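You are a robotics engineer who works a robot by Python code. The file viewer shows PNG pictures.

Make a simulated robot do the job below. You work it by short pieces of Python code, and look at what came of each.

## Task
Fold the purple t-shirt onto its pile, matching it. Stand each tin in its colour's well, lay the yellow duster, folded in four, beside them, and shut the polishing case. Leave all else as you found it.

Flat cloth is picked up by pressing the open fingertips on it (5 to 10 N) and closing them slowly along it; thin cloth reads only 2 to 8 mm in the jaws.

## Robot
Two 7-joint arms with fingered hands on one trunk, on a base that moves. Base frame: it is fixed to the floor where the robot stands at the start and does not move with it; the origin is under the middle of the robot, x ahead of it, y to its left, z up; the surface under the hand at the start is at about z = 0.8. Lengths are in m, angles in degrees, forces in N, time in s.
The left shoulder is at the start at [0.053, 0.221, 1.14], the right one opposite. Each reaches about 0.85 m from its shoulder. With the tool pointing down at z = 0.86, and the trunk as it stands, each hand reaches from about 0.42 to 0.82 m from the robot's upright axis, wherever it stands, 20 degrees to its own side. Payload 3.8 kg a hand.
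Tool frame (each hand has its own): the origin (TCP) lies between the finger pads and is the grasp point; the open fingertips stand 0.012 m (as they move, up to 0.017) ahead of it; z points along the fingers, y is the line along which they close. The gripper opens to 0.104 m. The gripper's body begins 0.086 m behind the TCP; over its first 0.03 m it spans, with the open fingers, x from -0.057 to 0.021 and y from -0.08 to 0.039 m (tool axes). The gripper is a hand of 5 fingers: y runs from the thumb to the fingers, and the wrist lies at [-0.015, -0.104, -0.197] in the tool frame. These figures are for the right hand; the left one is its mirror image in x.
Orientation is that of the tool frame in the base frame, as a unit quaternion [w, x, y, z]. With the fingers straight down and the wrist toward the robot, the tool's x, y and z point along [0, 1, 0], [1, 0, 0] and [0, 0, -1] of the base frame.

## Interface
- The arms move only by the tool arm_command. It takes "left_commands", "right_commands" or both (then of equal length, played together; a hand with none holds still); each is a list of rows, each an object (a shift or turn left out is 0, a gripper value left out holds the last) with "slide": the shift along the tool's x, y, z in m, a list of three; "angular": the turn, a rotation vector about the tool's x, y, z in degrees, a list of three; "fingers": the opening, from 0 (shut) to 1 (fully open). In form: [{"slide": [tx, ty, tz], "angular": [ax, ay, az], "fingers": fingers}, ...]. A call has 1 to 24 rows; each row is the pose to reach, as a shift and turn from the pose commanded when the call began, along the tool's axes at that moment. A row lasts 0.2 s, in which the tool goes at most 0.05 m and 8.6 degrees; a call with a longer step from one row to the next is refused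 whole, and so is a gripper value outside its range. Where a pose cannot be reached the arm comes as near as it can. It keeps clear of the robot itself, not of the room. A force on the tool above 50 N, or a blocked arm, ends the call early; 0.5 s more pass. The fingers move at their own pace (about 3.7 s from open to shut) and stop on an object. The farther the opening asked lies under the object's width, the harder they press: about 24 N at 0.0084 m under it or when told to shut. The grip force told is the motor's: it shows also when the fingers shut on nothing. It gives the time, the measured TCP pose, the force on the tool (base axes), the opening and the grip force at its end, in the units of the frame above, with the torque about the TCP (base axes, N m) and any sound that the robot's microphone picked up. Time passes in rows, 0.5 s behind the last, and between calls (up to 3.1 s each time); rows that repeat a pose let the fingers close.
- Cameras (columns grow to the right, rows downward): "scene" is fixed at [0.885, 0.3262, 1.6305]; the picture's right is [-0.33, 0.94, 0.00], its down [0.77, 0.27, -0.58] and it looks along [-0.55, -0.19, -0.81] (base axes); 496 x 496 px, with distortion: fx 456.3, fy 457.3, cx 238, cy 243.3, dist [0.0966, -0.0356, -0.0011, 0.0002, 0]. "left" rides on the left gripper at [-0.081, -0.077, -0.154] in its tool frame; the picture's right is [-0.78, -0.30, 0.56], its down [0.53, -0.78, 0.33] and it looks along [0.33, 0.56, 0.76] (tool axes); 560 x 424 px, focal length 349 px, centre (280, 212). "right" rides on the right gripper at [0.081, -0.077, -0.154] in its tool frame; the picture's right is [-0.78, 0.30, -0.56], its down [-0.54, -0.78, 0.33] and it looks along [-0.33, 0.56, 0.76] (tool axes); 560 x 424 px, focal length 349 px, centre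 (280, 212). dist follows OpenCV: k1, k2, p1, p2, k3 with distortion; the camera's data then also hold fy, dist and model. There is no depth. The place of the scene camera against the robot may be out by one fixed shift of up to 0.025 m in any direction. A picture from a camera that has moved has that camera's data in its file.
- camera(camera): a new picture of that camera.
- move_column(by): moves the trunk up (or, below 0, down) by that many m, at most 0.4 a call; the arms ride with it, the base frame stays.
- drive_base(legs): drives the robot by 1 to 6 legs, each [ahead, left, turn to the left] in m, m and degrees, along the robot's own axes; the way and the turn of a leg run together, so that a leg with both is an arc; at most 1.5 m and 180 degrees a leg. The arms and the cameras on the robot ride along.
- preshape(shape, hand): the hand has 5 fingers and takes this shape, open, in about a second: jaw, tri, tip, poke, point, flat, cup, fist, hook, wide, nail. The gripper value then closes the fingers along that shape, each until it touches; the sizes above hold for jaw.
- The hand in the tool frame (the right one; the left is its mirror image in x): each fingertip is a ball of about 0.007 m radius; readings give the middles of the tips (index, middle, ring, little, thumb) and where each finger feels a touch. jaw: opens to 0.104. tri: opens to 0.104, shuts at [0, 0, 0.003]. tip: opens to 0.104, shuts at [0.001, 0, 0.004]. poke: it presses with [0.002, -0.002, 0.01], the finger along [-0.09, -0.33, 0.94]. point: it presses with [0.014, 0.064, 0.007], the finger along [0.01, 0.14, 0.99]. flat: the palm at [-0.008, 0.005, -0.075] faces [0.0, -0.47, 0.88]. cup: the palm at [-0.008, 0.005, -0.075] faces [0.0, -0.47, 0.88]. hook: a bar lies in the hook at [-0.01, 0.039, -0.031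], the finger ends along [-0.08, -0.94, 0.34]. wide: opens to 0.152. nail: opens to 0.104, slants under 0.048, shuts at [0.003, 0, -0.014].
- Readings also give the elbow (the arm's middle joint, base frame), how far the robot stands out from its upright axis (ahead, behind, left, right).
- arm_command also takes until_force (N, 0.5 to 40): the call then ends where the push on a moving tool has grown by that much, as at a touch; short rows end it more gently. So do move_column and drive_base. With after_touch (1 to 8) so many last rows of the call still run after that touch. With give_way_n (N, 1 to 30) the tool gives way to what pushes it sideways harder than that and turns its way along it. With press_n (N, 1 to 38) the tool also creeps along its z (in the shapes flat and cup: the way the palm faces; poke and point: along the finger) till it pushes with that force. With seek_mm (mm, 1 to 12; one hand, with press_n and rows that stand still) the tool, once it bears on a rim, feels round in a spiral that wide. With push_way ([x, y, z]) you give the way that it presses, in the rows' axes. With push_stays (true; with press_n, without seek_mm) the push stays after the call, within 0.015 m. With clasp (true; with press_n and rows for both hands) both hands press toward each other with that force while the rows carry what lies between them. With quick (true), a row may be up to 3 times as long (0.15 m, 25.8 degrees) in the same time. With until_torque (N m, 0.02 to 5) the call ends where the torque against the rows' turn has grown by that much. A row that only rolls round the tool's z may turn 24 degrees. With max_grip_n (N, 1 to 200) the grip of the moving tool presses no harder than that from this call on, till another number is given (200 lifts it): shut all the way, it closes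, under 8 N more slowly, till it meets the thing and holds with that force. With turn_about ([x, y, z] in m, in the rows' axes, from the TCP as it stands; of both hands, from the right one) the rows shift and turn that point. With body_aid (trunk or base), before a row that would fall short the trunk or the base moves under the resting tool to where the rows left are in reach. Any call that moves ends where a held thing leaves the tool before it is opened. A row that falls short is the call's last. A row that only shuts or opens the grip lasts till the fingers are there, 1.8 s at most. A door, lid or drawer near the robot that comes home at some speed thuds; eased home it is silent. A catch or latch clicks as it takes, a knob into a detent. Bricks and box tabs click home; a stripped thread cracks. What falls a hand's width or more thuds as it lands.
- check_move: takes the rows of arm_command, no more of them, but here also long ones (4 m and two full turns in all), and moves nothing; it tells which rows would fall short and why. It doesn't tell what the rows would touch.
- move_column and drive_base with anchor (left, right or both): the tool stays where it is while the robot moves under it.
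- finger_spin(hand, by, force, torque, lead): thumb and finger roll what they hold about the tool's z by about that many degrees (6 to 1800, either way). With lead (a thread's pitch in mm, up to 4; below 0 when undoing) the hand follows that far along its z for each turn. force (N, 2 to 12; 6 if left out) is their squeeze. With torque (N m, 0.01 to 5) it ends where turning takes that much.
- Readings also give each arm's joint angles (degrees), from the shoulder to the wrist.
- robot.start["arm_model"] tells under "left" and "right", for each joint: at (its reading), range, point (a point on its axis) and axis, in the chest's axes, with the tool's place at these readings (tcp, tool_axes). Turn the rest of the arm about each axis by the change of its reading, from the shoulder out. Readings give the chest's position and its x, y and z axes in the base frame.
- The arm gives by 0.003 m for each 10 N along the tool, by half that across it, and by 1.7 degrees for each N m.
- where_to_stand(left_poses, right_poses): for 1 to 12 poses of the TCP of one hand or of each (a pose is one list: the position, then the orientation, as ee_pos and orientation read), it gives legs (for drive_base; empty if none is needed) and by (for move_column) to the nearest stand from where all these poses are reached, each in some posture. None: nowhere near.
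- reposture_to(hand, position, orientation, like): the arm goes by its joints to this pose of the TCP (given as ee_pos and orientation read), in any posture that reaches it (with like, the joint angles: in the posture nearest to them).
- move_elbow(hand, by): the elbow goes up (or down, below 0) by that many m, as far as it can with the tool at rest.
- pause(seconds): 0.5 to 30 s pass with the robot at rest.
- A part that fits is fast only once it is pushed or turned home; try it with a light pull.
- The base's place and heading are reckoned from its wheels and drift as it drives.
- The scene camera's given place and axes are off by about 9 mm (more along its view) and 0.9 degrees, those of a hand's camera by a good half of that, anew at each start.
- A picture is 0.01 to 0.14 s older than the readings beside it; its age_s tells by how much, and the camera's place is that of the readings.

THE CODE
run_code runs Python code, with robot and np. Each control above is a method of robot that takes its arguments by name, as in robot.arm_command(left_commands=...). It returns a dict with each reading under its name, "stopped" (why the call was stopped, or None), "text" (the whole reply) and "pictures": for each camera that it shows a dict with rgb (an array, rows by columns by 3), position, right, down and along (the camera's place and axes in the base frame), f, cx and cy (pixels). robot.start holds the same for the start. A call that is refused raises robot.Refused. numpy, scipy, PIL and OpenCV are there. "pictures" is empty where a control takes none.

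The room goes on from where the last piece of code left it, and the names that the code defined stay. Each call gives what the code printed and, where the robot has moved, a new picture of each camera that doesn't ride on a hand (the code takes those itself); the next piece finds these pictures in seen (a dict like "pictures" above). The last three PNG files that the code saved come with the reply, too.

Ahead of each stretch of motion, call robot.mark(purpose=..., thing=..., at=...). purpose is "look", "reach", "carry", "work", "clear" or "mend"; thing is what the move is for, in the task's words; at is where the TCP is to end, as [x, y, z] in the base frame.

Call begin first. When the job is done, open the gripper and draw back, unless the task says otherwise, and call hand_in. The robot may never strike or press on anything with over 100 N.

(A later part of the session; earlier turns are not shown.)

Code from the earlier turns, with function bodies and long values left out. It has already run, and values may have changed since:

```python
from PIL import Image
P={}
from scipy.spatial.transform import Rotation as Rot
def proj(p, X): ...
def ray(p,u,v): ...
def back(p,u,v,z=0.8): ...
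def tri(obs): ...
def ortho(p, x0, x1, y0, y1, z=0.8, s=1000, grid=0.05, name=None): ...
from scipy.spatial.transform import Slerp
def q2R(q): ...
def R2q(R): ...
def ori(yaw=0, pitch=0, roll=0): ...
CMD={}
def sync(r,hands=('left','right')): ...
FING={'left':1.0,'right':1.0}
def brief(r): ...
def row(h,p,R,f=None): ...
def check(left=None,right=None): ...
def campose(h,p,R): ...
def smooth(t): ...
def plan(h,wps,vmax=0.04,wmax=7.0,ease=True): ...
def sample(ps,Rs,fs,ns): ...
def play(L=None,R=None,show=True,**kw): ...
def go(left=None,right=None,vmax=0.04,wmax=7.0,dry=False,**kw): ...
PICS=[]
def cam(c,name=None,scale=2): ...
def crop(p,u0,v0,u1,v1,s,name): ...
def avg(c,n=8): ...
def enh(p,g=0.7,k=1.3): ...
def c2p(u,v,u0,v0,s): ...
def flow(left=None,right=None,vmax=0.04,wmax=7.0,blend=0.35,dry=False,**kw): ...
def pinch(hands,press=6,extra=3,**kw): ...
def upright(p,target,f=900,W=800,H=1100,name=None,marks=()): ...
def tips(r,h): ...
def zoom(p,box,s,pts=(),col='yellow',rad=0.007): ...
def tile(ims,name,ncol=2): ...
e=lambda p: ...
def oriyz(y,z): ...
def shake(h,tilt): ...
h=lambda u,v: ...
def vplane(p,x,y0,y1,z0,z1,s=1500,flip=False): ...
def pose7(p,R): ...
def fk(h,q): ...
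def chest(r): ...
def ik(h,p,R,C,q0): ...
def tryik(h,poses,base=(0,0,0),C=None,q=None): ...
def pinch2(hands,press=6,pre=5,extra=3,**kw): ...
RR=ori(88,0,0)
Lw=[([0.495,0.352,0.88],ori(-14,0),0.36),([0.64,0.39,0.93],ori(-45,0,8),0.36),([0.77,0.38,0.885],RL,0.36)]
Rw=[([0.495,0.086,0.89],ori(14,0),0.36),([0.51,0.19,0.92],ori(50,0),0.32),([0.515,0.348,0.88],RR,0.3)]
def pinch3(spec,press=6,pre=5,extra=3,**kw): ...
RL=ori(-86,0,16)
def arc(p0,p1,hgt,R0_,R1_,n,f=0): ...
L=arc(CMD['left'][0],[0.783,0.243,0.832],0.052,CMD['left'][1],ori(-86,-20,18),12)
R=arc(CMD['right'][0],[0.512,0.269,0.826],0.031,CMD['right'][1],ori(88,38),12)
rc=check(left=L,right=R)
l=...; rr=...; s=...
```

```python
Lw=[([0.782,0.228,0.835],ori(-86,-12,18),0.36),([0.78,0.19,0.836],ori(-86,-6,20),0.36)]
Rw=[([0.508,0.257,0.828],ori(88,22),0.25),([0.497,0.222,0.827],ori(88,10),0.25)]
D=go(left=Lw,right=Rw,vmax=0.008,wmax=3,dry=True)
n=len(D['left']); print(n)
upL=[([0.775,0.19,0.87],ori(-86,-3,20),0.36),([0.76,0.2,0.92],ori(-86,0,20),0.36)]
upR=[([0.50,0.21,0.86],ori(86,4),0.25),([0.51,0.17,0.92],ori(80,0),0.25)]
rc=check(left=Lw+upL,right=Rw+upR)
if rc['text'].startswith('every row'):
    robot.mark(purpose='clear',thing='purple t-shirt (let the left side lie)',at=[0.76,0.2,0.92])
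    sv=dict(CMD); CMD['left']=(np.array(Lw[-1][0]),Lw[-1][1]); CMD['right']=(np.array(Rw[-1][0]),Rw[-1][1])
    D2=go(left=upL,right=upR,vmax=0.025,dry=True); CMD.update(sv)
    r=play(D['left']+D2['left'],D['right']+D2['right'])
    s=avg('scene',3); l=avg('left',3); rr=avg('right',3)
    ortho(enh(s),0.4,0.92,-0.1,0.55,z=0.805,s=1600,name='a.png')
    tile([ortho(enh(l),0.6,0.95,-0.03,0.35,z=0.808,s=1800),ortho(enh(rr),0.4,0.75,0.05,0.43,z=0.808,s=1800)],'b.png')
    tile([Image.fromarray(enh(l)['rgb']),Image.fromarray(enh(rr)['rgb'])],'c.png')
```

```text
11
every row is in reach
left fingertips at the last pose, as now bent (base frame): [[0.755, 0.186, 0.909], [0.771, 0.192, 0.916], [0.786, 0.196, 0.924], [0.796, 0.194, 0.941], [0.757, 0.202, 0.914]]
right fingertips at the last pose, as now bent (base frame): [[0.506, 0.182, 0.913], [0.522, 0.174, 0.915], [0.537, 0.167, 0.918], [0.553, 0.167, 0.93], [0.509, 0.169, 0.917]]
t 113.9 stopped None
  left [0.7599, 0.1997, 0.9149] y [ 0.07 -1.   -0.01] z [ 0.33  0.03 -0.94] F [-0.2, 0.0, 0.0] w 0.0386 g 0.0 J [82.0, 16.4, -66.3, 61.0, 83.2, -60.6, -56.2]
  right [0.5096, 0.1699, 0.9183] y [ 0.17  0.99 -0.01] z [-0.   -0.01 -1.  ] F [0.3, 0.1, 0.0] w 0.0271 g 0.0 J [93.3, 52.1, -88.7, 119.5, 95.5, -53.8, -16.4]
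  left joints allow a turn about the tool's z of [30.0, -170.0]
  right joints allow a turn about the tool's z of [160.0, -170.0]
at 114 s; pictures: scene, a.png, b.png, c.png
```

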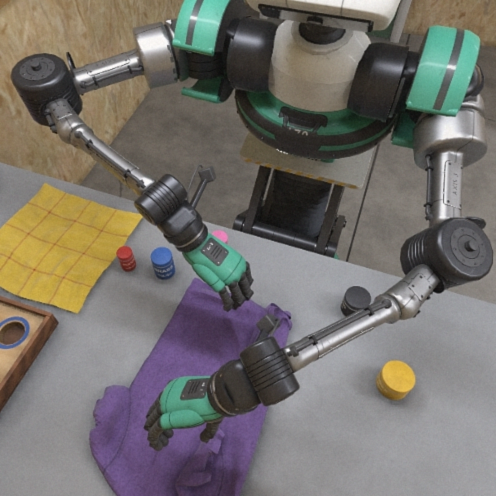

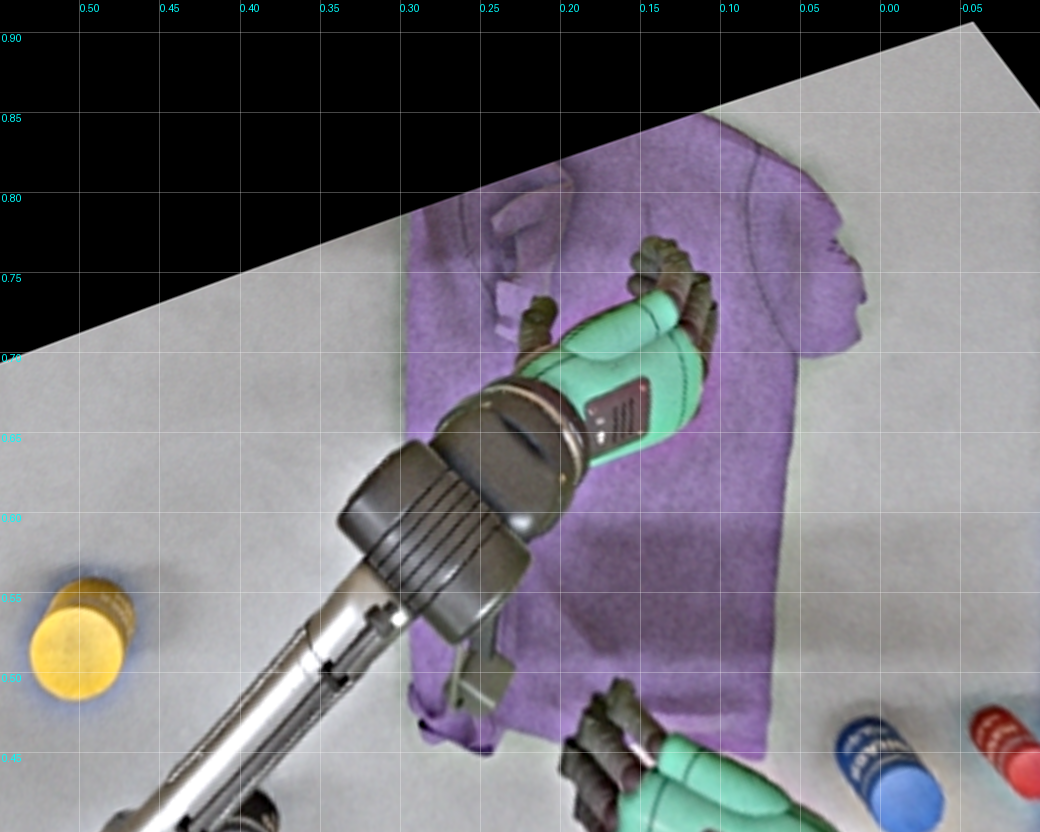

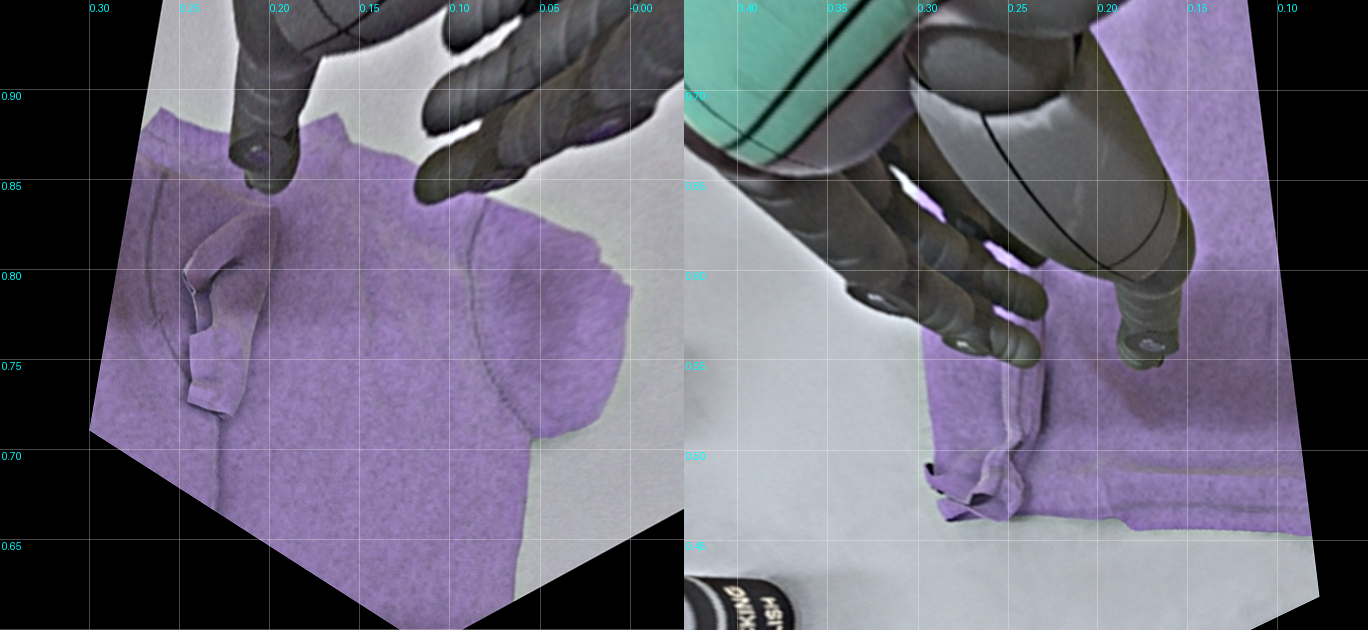

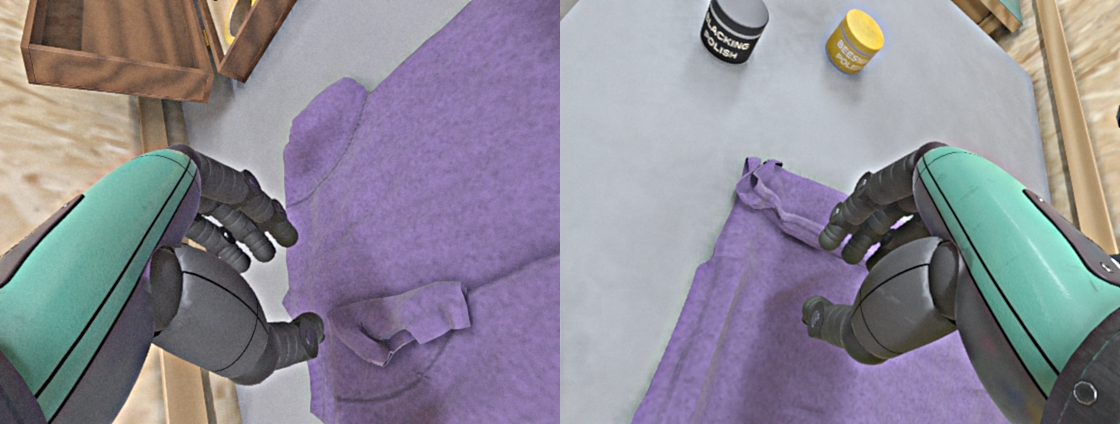

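```python
s=avg('scene',6); l=avg('left',6); rr=avg('right',6); P['f2']=(s,l,rr)
crop(enh(rr,0.6,1.6),80,130,330,424,4,'a.png')
crop(enh(l,0.6,1.6),260,60,500,424,3,'b.png')
tile([ortho(enh(s,0.6,1.6),0.42,0.6,-0.03,0.33,z=0.805,s=3000,grid=0.02),ortho(enh(s,0.6,1.6),0.68,0.86,-0.03,0.33,z=0.805,s=3000,grid=0.02)],'c.png',1)
```

```text
at 114 s; pictures: a.png, b.png, c.png
```

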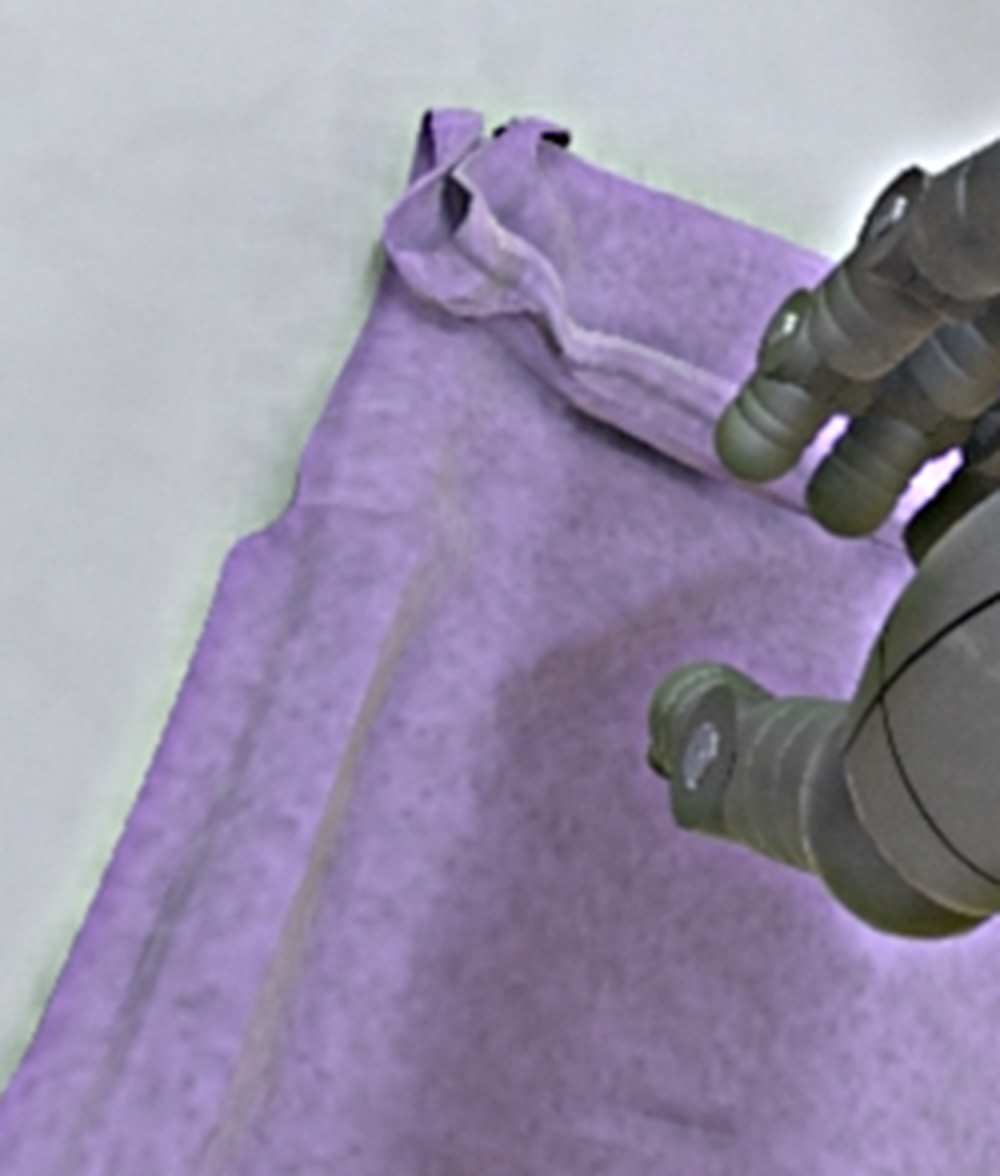

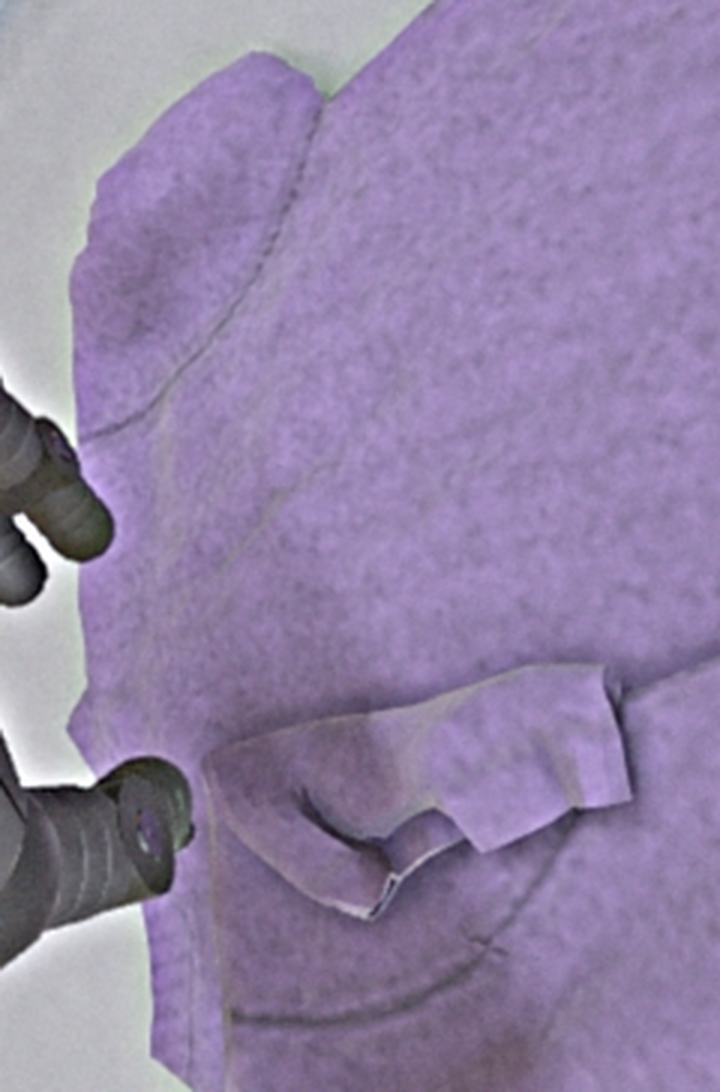

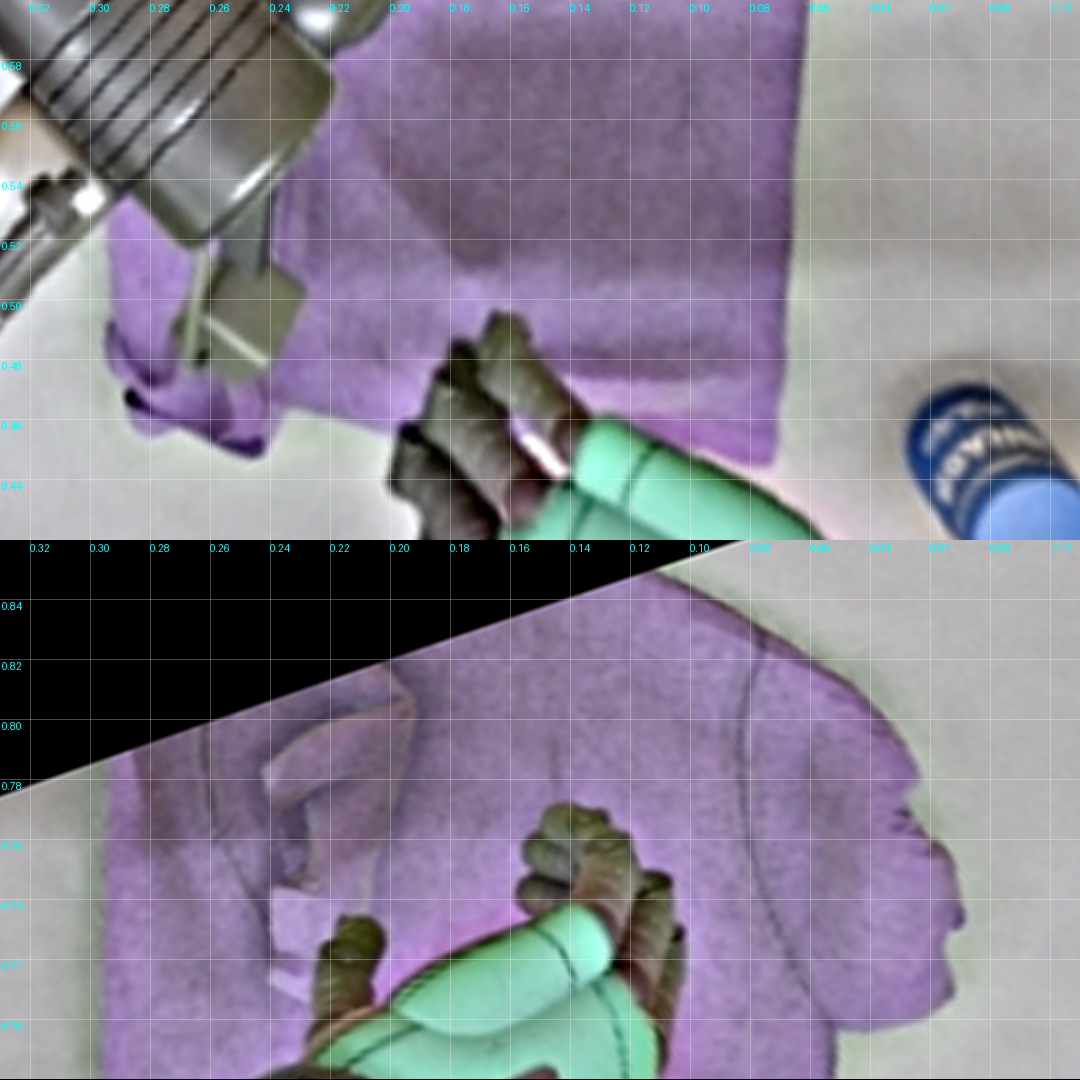

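```python
RL=ori(-88,0,0); RR=ori(86,0,-16)
Lw=[([0.70,0.25,0.935],ori(-86,0,14),0.23),([0.57,0.25,0.93],ori(-87,0,5),0.23),([0.505,0.16,0.91],RL,0.23),([0.495,0.083,0.875],RL,0.23)]
Rw=[([0.53,0.06,0.94],ori(78,0,-2),0.36),([0.63,0.01,0.94],ori(80,0,-8),0.36),([0.73,0.02,0.915],ori(84,0,-14),0.36),([0.765,0.03,0.88],RR,0.36)]
Lf=[([0.495,0.083,0.815],RL),([0.495,0.12,0.845],ori(-88,16)),([0.495,0.149,0.826],ori(-88,32))]
Rf=[([0.765,0.03,0.818],RR),([0.765,0.12,0.875],ori(86,-10,-17)),([0.765,0.194,0.836],ori(86,-20,-18))]
rc=check(left=Lw+Lf,right=Rw+Rf)
if rc['text'].startswith('every row'):
    robot.mark(purpose='reach',thing='purple t-shirt (right edge: sleeve and hem)',at=[0.765,0.03,0.818])
    r=flow(left=Lw,right=Rw,vmax=0.035)
    s=avg('scene',3); l=avg('left',4); rr=avg('right',4); P['f3']=(s,l,rr)
    tile([ortho(enh(l),0.4,0.7,-0.08,0.25,z=0.805,s=2000,grid=0.02),ortho(enh(rr),0.62,0.92,-0.03,0.33,z=0.805,s=2000,grid=0.02)],'b.png')
    tile([Image.fromarray(enh(l)['rgb']),Image.fromarray(enh(rr)['rgb'])],'c.png')
```

```text
every row is in reach
left fingertips at the last pose, as now bent (base frame): [[0.489, 0.124, 0.833], [0.506, 0.125, 0.833], [0.522, 0.128, 0.836], [0.538, 0.133, 0.847], [0.494, 0.17, 0.806]]
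right fingertips at the last pose, as now bent (base frame): [[0.762, 0.21, 0.821], [0.778, 0.212, 0.826], [0.792, 0.214, 0.834], [0.803, 0.221, 0.848], [0.765, 0.173, 0.838]]
t 117.4 stopped None
  left [0.4945, 0.0825, 0.8712] y [ 0.03 -1.   -0.01] z [-0.    0.01 -1.  ] F [0.0, 0.1, 0.2] w 0.0227 g 0.1 J [74.1, 19.5, -76.7, 102.4, 74.8, -63.0, -10.6]
  right [0.7649, 0.0299, 0.8786] y [ 0.07  1.   -0.  ] z [ 0.27 -0.02 -0.96] F [0.2, -0.2, 0.1] w 0.0367 g 0.0 J [87.1, 35.5, -80.8, 56.7, 112.1, -61.0, -79.7]
  left joints allow a turn about the tool's z of [130.0, -170.0]
  right joints allow a turn about the tool's z of [40.0, -30.0]
at 117 s; pictures: scene, b.png, c.png
```

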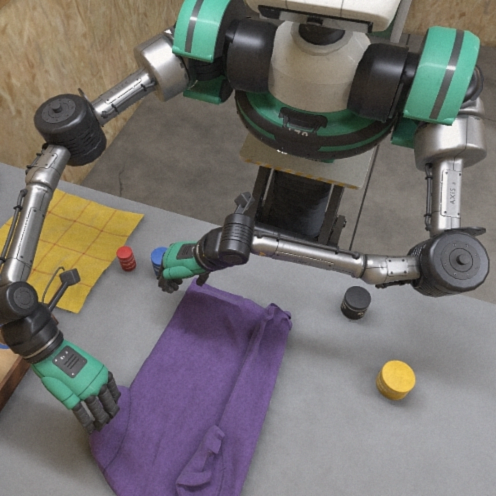

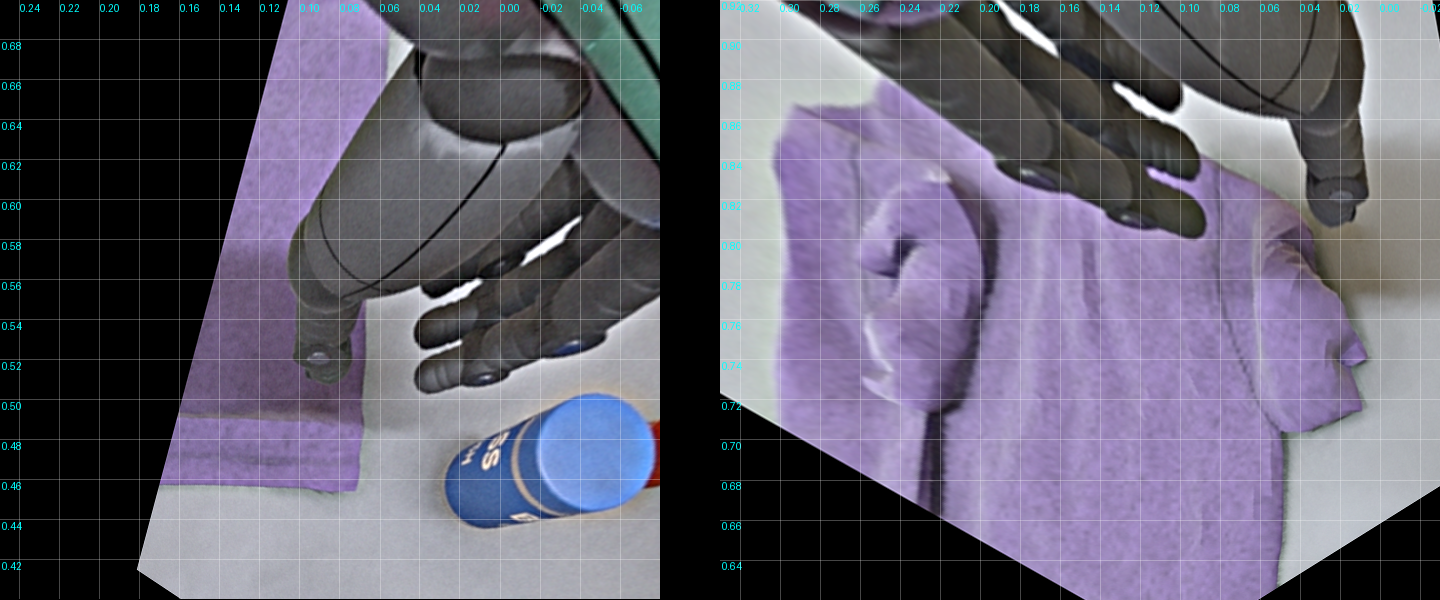

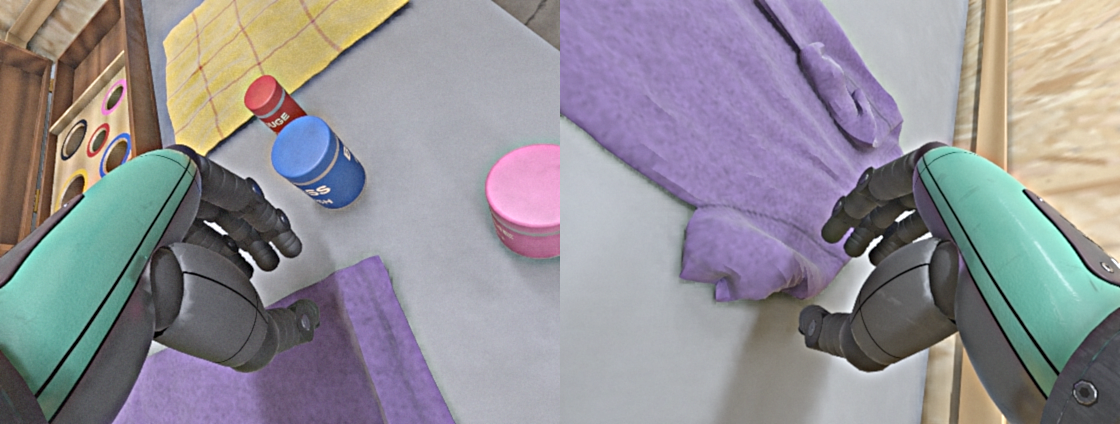

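```python
r=flow(left=[([0.493,0.083,0.821],RL,0.23)],right=[([0.768,0.036,0.824],RR,0.36)],vmax=0.02,show=False)
robot.mark(purpose='work',thing='purple t-shirt (pinch the right edge)',at=[0.768,0.05,0.817])
r=pinch3({'left':[0,0.008,0],'right':[0,0.014,0]},pre=6)
tile([Image.fromarray(enh(cam('left'))['rgb']),Image.fromarray(enh(cam('right'))['rgb'])],'a.png')
if min(r['left_gripper_width'],r['right_gripper_width'])>0.002:
    L=arc(CMD['left'][0],[0.493,0.152,0.826],0.026,CMD['left'][1],ori(-88,32),12)
    R=arc(CMD['right'][0],[0.768,0.189,0.836],0.056,CMD['right'][1],ori(86,-20,-18),12)
    robot.mark(purpose='work',thing='purple t-shirt (fold the right side in)',at=[0.768,0.189,0.836])
    r=play(L,R)
    s=avg('scene',3); l=avg('left',3); rr=avg('right',3)
    ortho(enh(s),0.4,0.92,-0.05,0.45,z=0.805,s=1800,grid=0.02,name='b.png')
    tile([ortho(enh(l),0.4,0.75,-0.03,0.3,z=0.808,s=1800),ortho(enh(rr),0.6,0.95,0.03,0.36,z=0.808,s=1800),Image.fromarray(enh(l)['rgb']),Image.fromarray(enh(rr)['rgb'])],'c.png')
```

```text
t 122.7 stopped None
  left [0.4918, 0.0897, 0.8132] y [ 0.03 -1.   -0.  ] z [-0.01 -0.   -1.  ] F [1.4, -0.7, 6.4] w 0.0041 g 24.2 J [68.3, 20.9, -79.6, 100.2, 71.3, -57.7, -14.5]
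  right [0.7712, 0.0491, 0.8146] y [ 0.07  1.   -0.  ] z [ 0.28 -0.02 -0.96] F [-1.2, -1.7, 7.6] w 0.0109 g 24.3 J [81.7, 29.4, -81.6, 49.1, 112.8, -55.7, -85.4]
  left_mean force [0.47, -1.17, 6.36]
  left_touch [[-0.0061, 0.011, 0.0118], None, None, None, None]
  right_mean force [-0.84, -1.86, 7.33]
  left joints allow a turn about the tool's z of [150.0, -110.0]
  right joints allow a turn about the tool's z of [30.0, -20.0]
t 125.8 stopped None
  left [0.4936, 0.1535, 0.8227] y [ 0.03 -0.85  0.53] z [ 0.02 -0.52 -0.85] F [0.0, 0.2, 0.6] w 0.0009 g 24.3 J [44.4, 42.5, -62.5, 108.3, 104.6, -36.5, -60.2]
  right [0.7685, 0.1887, 0.831] y [ 0.06  0.94 -0.34] z [ 0.28 -0.34 -0.9 ] F [0.1, 0.0, -0.2] w 0.0064 g 23.6 J [90.8, 4.9, -93.9, 41.0, 93.6, -58.8, -60.3]
  left joints allow a turn about the tool's z of [160.0, -10.0]
  right joints allow a turn about the tool's z of [140.0, -10.0]
at 126 s; pictures: scene, a.png, b.png, c.png
```

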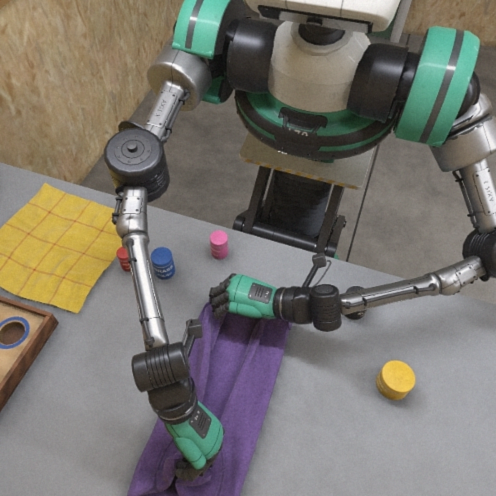

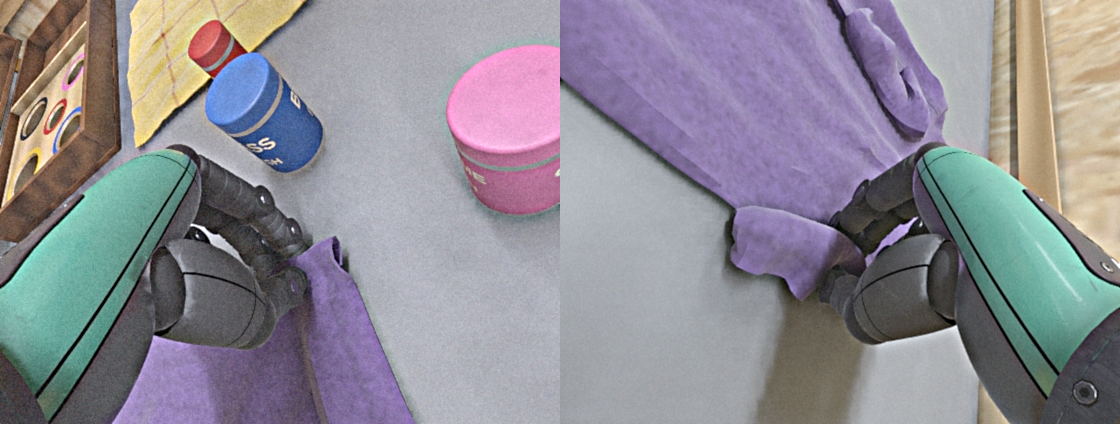

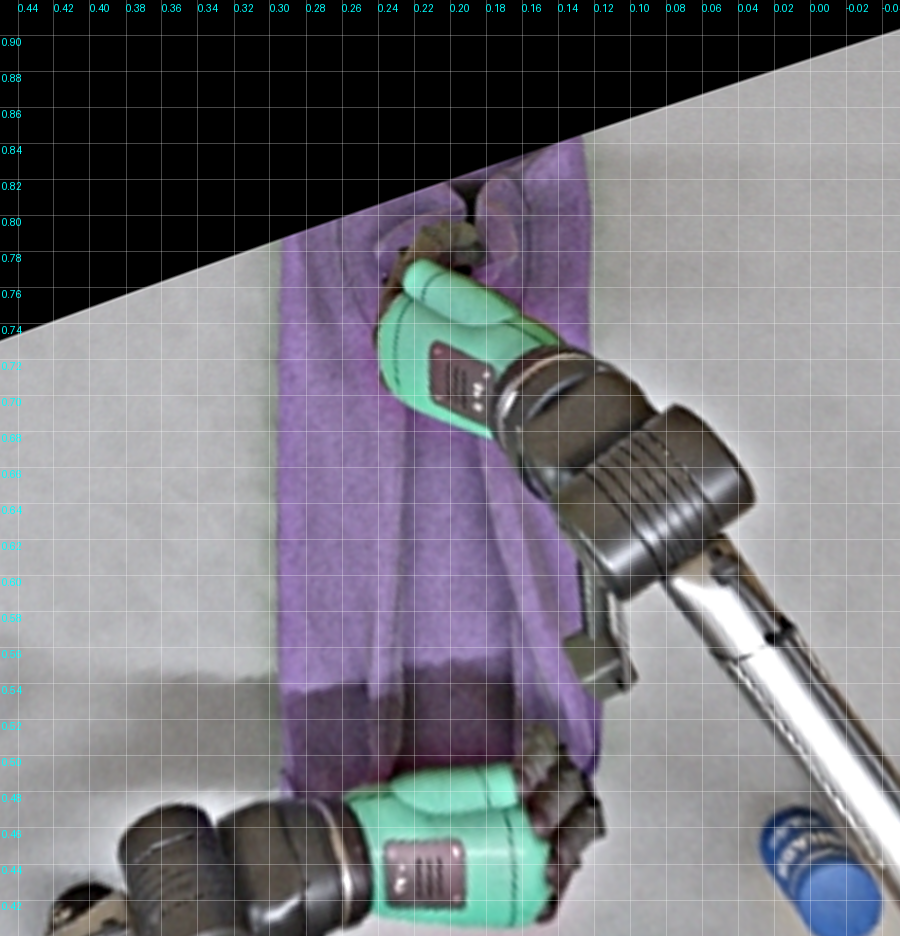

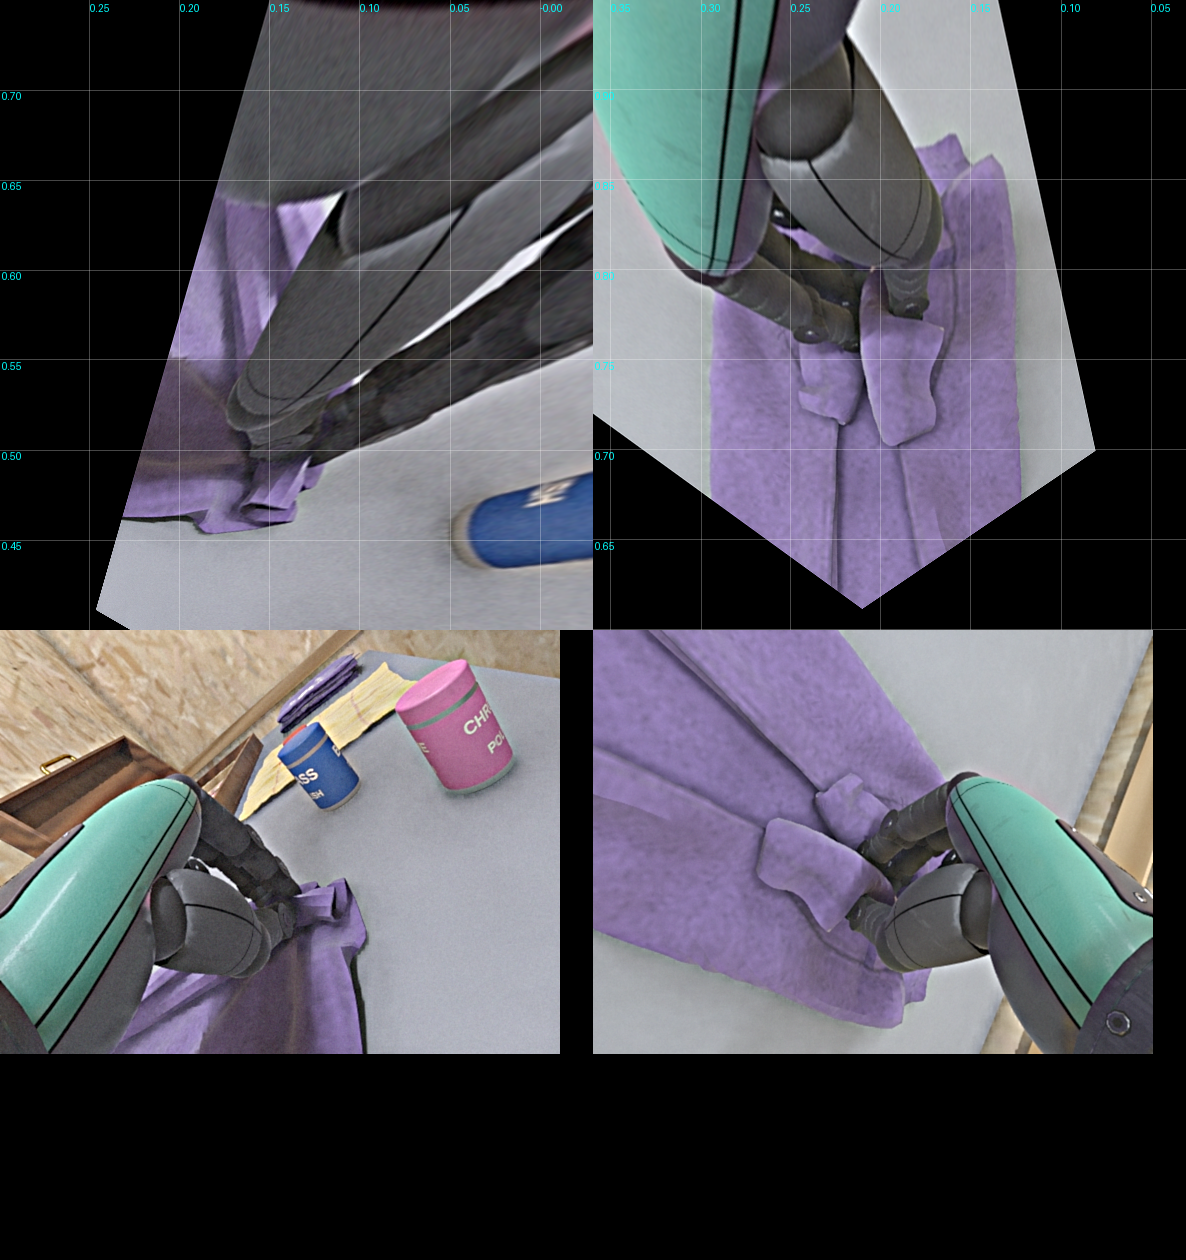

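```python
def tiltx(R,a): return Rot.from_euler('y',-a,degrees=True)*R   # fingers swing toward +x by a
for yaw,pit,rol in [(40,0,0),(40,0,12),(35,6,6),(45,5,12),(30,6,0)]:
    RLs=ori(-yaw,pit,rol); RRs=ori(yaw,pit,-rol)
    Lw=[([0.49,0.2,0.86],ori(-88,8)),([0.55,0.32,0.93],ori(-70,4)),([0.72,0.32,0.91],RLs),([0.84,0.275,0.87],RLs),([0.84,0.275,0.816],RLs)]
    Rw=[([0.768,0.185,0.87],ori(84,-12,-18)),([0.78,0.14,0.90],ori(65,-3,-14)),([0.81,0.13,0.89],RRs),([0.838,0.145,0.87],RRs),([0.838,0.145,0.816],RRs)]
    Lw+=[([0.67,0.275,0.98],tiltx(ori(-yaw),15)),([0.50,0.275,0.835],tiltx(ori(-yaw),15))]
    Rw+=[([0.67,0.145,0.98],tiltx(ori(yaw),15)),([0.50,0.145,0.835],tiltx(ori(yaw),15))]
    rc=robot.check_move(left_commands=[row('left',*w[:2]) for w in Lw],right_commands=[row('right',*w[:2]) for w in Rw]); print(yaw,pit,rol,rc['text'].split('\nleft fingertips')[0])
    print('   cams',campose('left',*Lw[4])['position'].round(3),campose('right',*Rw[4])['position'].round(3))
```

```text
40 0 0 left hand would fall short: row 5 (row 5: the arm is stretched; short by 0.048 m and 0.0 degrees; another posture of the arm reaches the last pose; with body_aid the robot looks for a place from which the rows are in reach)
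right hand would fall short: row 4, 5 (row 4: the arm is stretched; short by 0.006 m and 0.0 degrees; another posture of the arm reaches the last pose; with body_aid the robot looks for a place from which the rows are in reach)
   cams [0.728 0.263 0.97 ] [0.727 0.158 0.968]
40 0 12 every row is in reach
   cams [0.709 0.239 0.95 ] [0.708 0.18  0.948]
35 6 6 every row is in reach
   cams [0.709 0.249 0.952] [0.708 0.172 0.95 ]
45 5 12 every row is in reach
   cams [0.698 0.259 0.943] [0.697 0.161 0.94 ]
30 6 0 every row is in reach
   cams [0.719 0.251 0.961] [0.717 0.169 0.959]
at 126 s; pictures: scene
```

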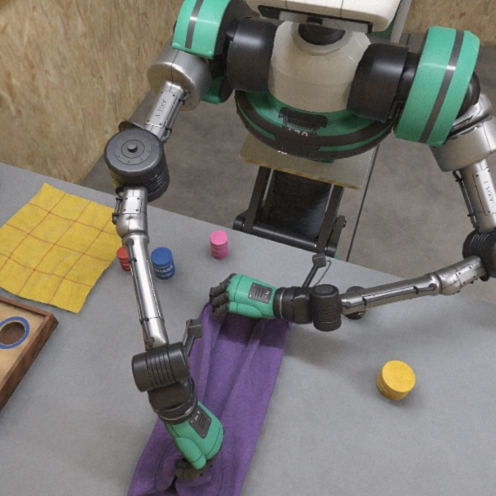

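```python
RLs=ori(-43,1,13); RRs=ori(43,1,-13)
L1=[([0.493,0.162,0.826],ori(-88,30),0.0),([0.49,0.172,0.828],ori(-88,20),0.23),([0.483,0.203,0.827],ori(-88,10),0.23)]
R1=[([0.768,0.190,0.835],ori(86,-19,-18),0.0),([0.768,0.186,0.838],ori(86,-14,-18),0.3),([0.768,0.182,0.852],ori(85,-10,-18),0.3)]
L2=[([0.487,0.215,0.875],ori(-86,5),0.3),([0.56,0.32,0.935],ori(-68,2,4),0.34),([0.73,0.32,0.92],ori(-48,1,11),0.34),([0.835,0.278,0.875],RLs,0.34)]
R2=[([0.77,0.175,0.885],ori(80,-6,-17),0.34),([0.785,0.15,0.895],ori(62,-2,-15),0.34),([0.81,0.14,0.89],ori(48,0,-13),0.34),([0.833,0.143,0.875],RRs,0.34)]
rc=check(left=L1+L2+[([0.84,0.275,0.816],RLs)],right=R1+R2+[([0.838,0.145,0.816],RRs)])
def chain(parts):
    """parts: list of (func,left,right,kw) -> joined dense rows"""
    sv=dict(CMD); sf=dict(FING); L=[];R=[]
    for fn,l_,r_,kw in parts:
        D=fn(left=l_,right=r_,dry=True,**kw)
        for h,acc in(('left',L),('right',R)):
            if h in D: acc+=D[h]; CMD[h]=(np.array(D[h][-1][0]),D[h][-1][1]); FING[h]=D[h][-1][2]
    CMD.update(sv); FING.update(sf); return L or None,R or None
if rc['text'].startswith('every row'):
    L,R=chain([(go,L1,R1,dict(vmax=0.008,wmax=2.6))])
    robot.mark(purpose='clear',thing='purple t-shirt (let the right side lie)',at=[0.483,0.203,0.827])
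    r=play(L,R,show=False)
    robot.mark(purpose='reach',thing='purple t-shirt (shoulders)',at=[0.84,0.275,0.816])
    r=flow(left=L2,right=R2,vmax=0.035)
    s=avg('scene',3); l=avg('left',4); rr=avg('right',4); P['f4']=(s,l,rr)
    ortho(enh(s),0.4,0.92,-0.05,0.45,z=0.805,s=1800,grid=0.02,name='a.png')
    tile([ortho(enh(l),0.68,0.95,0.08,0.36,z=0.808,s=2200,grid=0.02),ortho(enh(rr),0.68,0.95,0.08,0.36,z=0.808,s=2200,grid=0.02),Image.fromarray(enh(l)['rgb']),Image.fromarray(enh(rr)['rgb'])],'b.png')
```

```text
every row is in reach
left fingertips at the last pose, as now bent (base frame): [[0.847, 0.27, 0.809], [0.856, 0.28, 0.811], [0.86, 0.296, 0.819], [0.869, 0.304, 0.835], [0.842, 0.282, 0.814]]
right fingertips at the last pose, as now bent (base frame): [[0.844, 0.16, 0.805], [0.855, 0.145, 0.81], [0.86, 0.13, 0.817], [0.869, 0.122, 0.832], [0.834, 0.145, 0.81]]
t 131.8 stopped None
  left [0.8351, 0.2801, 0.8721] y [ 0.73 -0.68  0.01] z [ 0.16  0.16 -0.97] F [0.2, 0.1, 0.1] w 0.0336 g 0.0 J [82.7, 12.5, -68.5, 44.5, 64.3, -51.6, -17.3]
  right [0.8336, 0.1433, 0.8692] y [0.73 0.68 0.  ] z [ 0.16 -0.16 -0.97] F [0.0, 0.0, 0.0] w 0.034 g 0.0 J [93.1, 12.3, -95.4, 42.8, 87.7, -42.6, -15.2]
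  left joints allow a turn about the tool's z of [10.0, -80.0]
  right joints allow a turn about the tool's z of [80.0, -10.0]
at 132 s; pictures: scene, a.png, b.png
```

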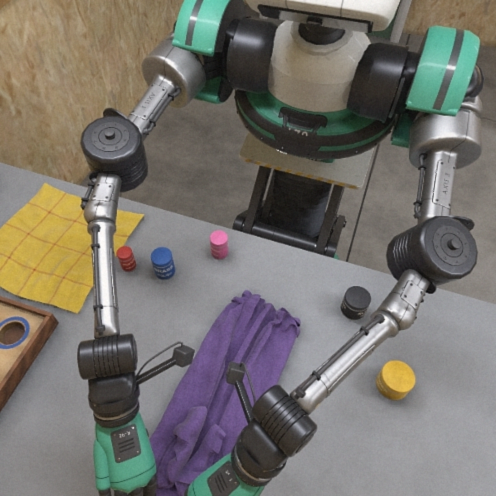

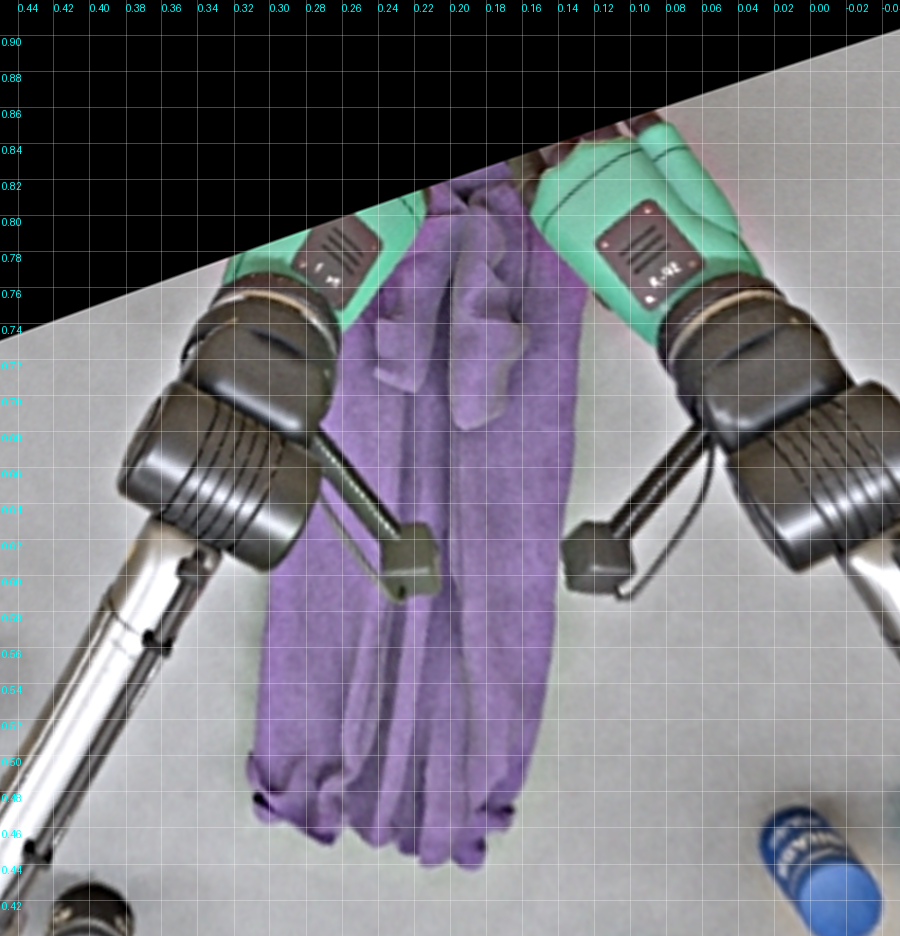

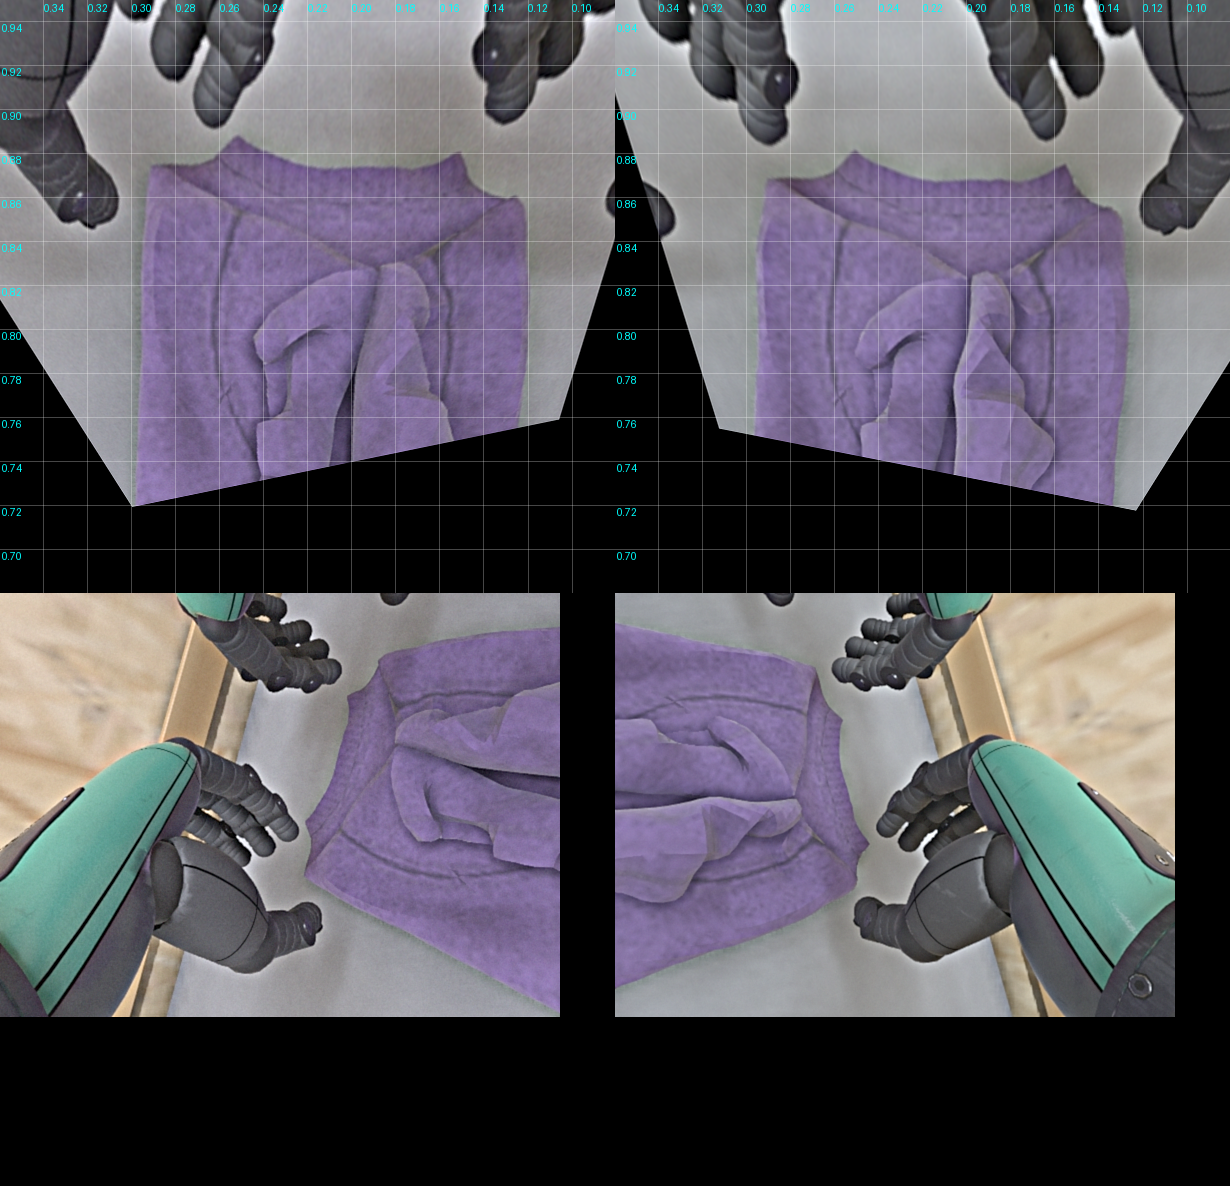

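```python
print([(i,c,t) for i,(c,t,p) in enumerate(PICS)][-12:])
pside=[p for c,t,p in PICS if c=='left' and 125<t<127][-1]; P['pile2']=pside
v2=upright(enh(pside,0.7,1.2),[0.46,-0.5,0.82],f=3200,W=1200,H=500,name='a.png')
v1=upright(enh(P['pile1'],0.7,1.2),[0.46,-0.58,0.82],f=1900,W=1100,H=900,name='b.png')
```

```text
[(54, 'right', 113.9), (55, 'scene', 117.4), (56, 'left', 117.4), (57, 'right', 117.4), (58, 'left', 122.7), (59, 'right', 122.7), (60, 'scene', 125.8), (61, 'left', 125.8), (62, 'right', 125.8), (63, 'scene', 131.8), (64, 'left', 131.8), (65, 'right', 131.8)]
at 132 s; pictures: a.png, b.png
```

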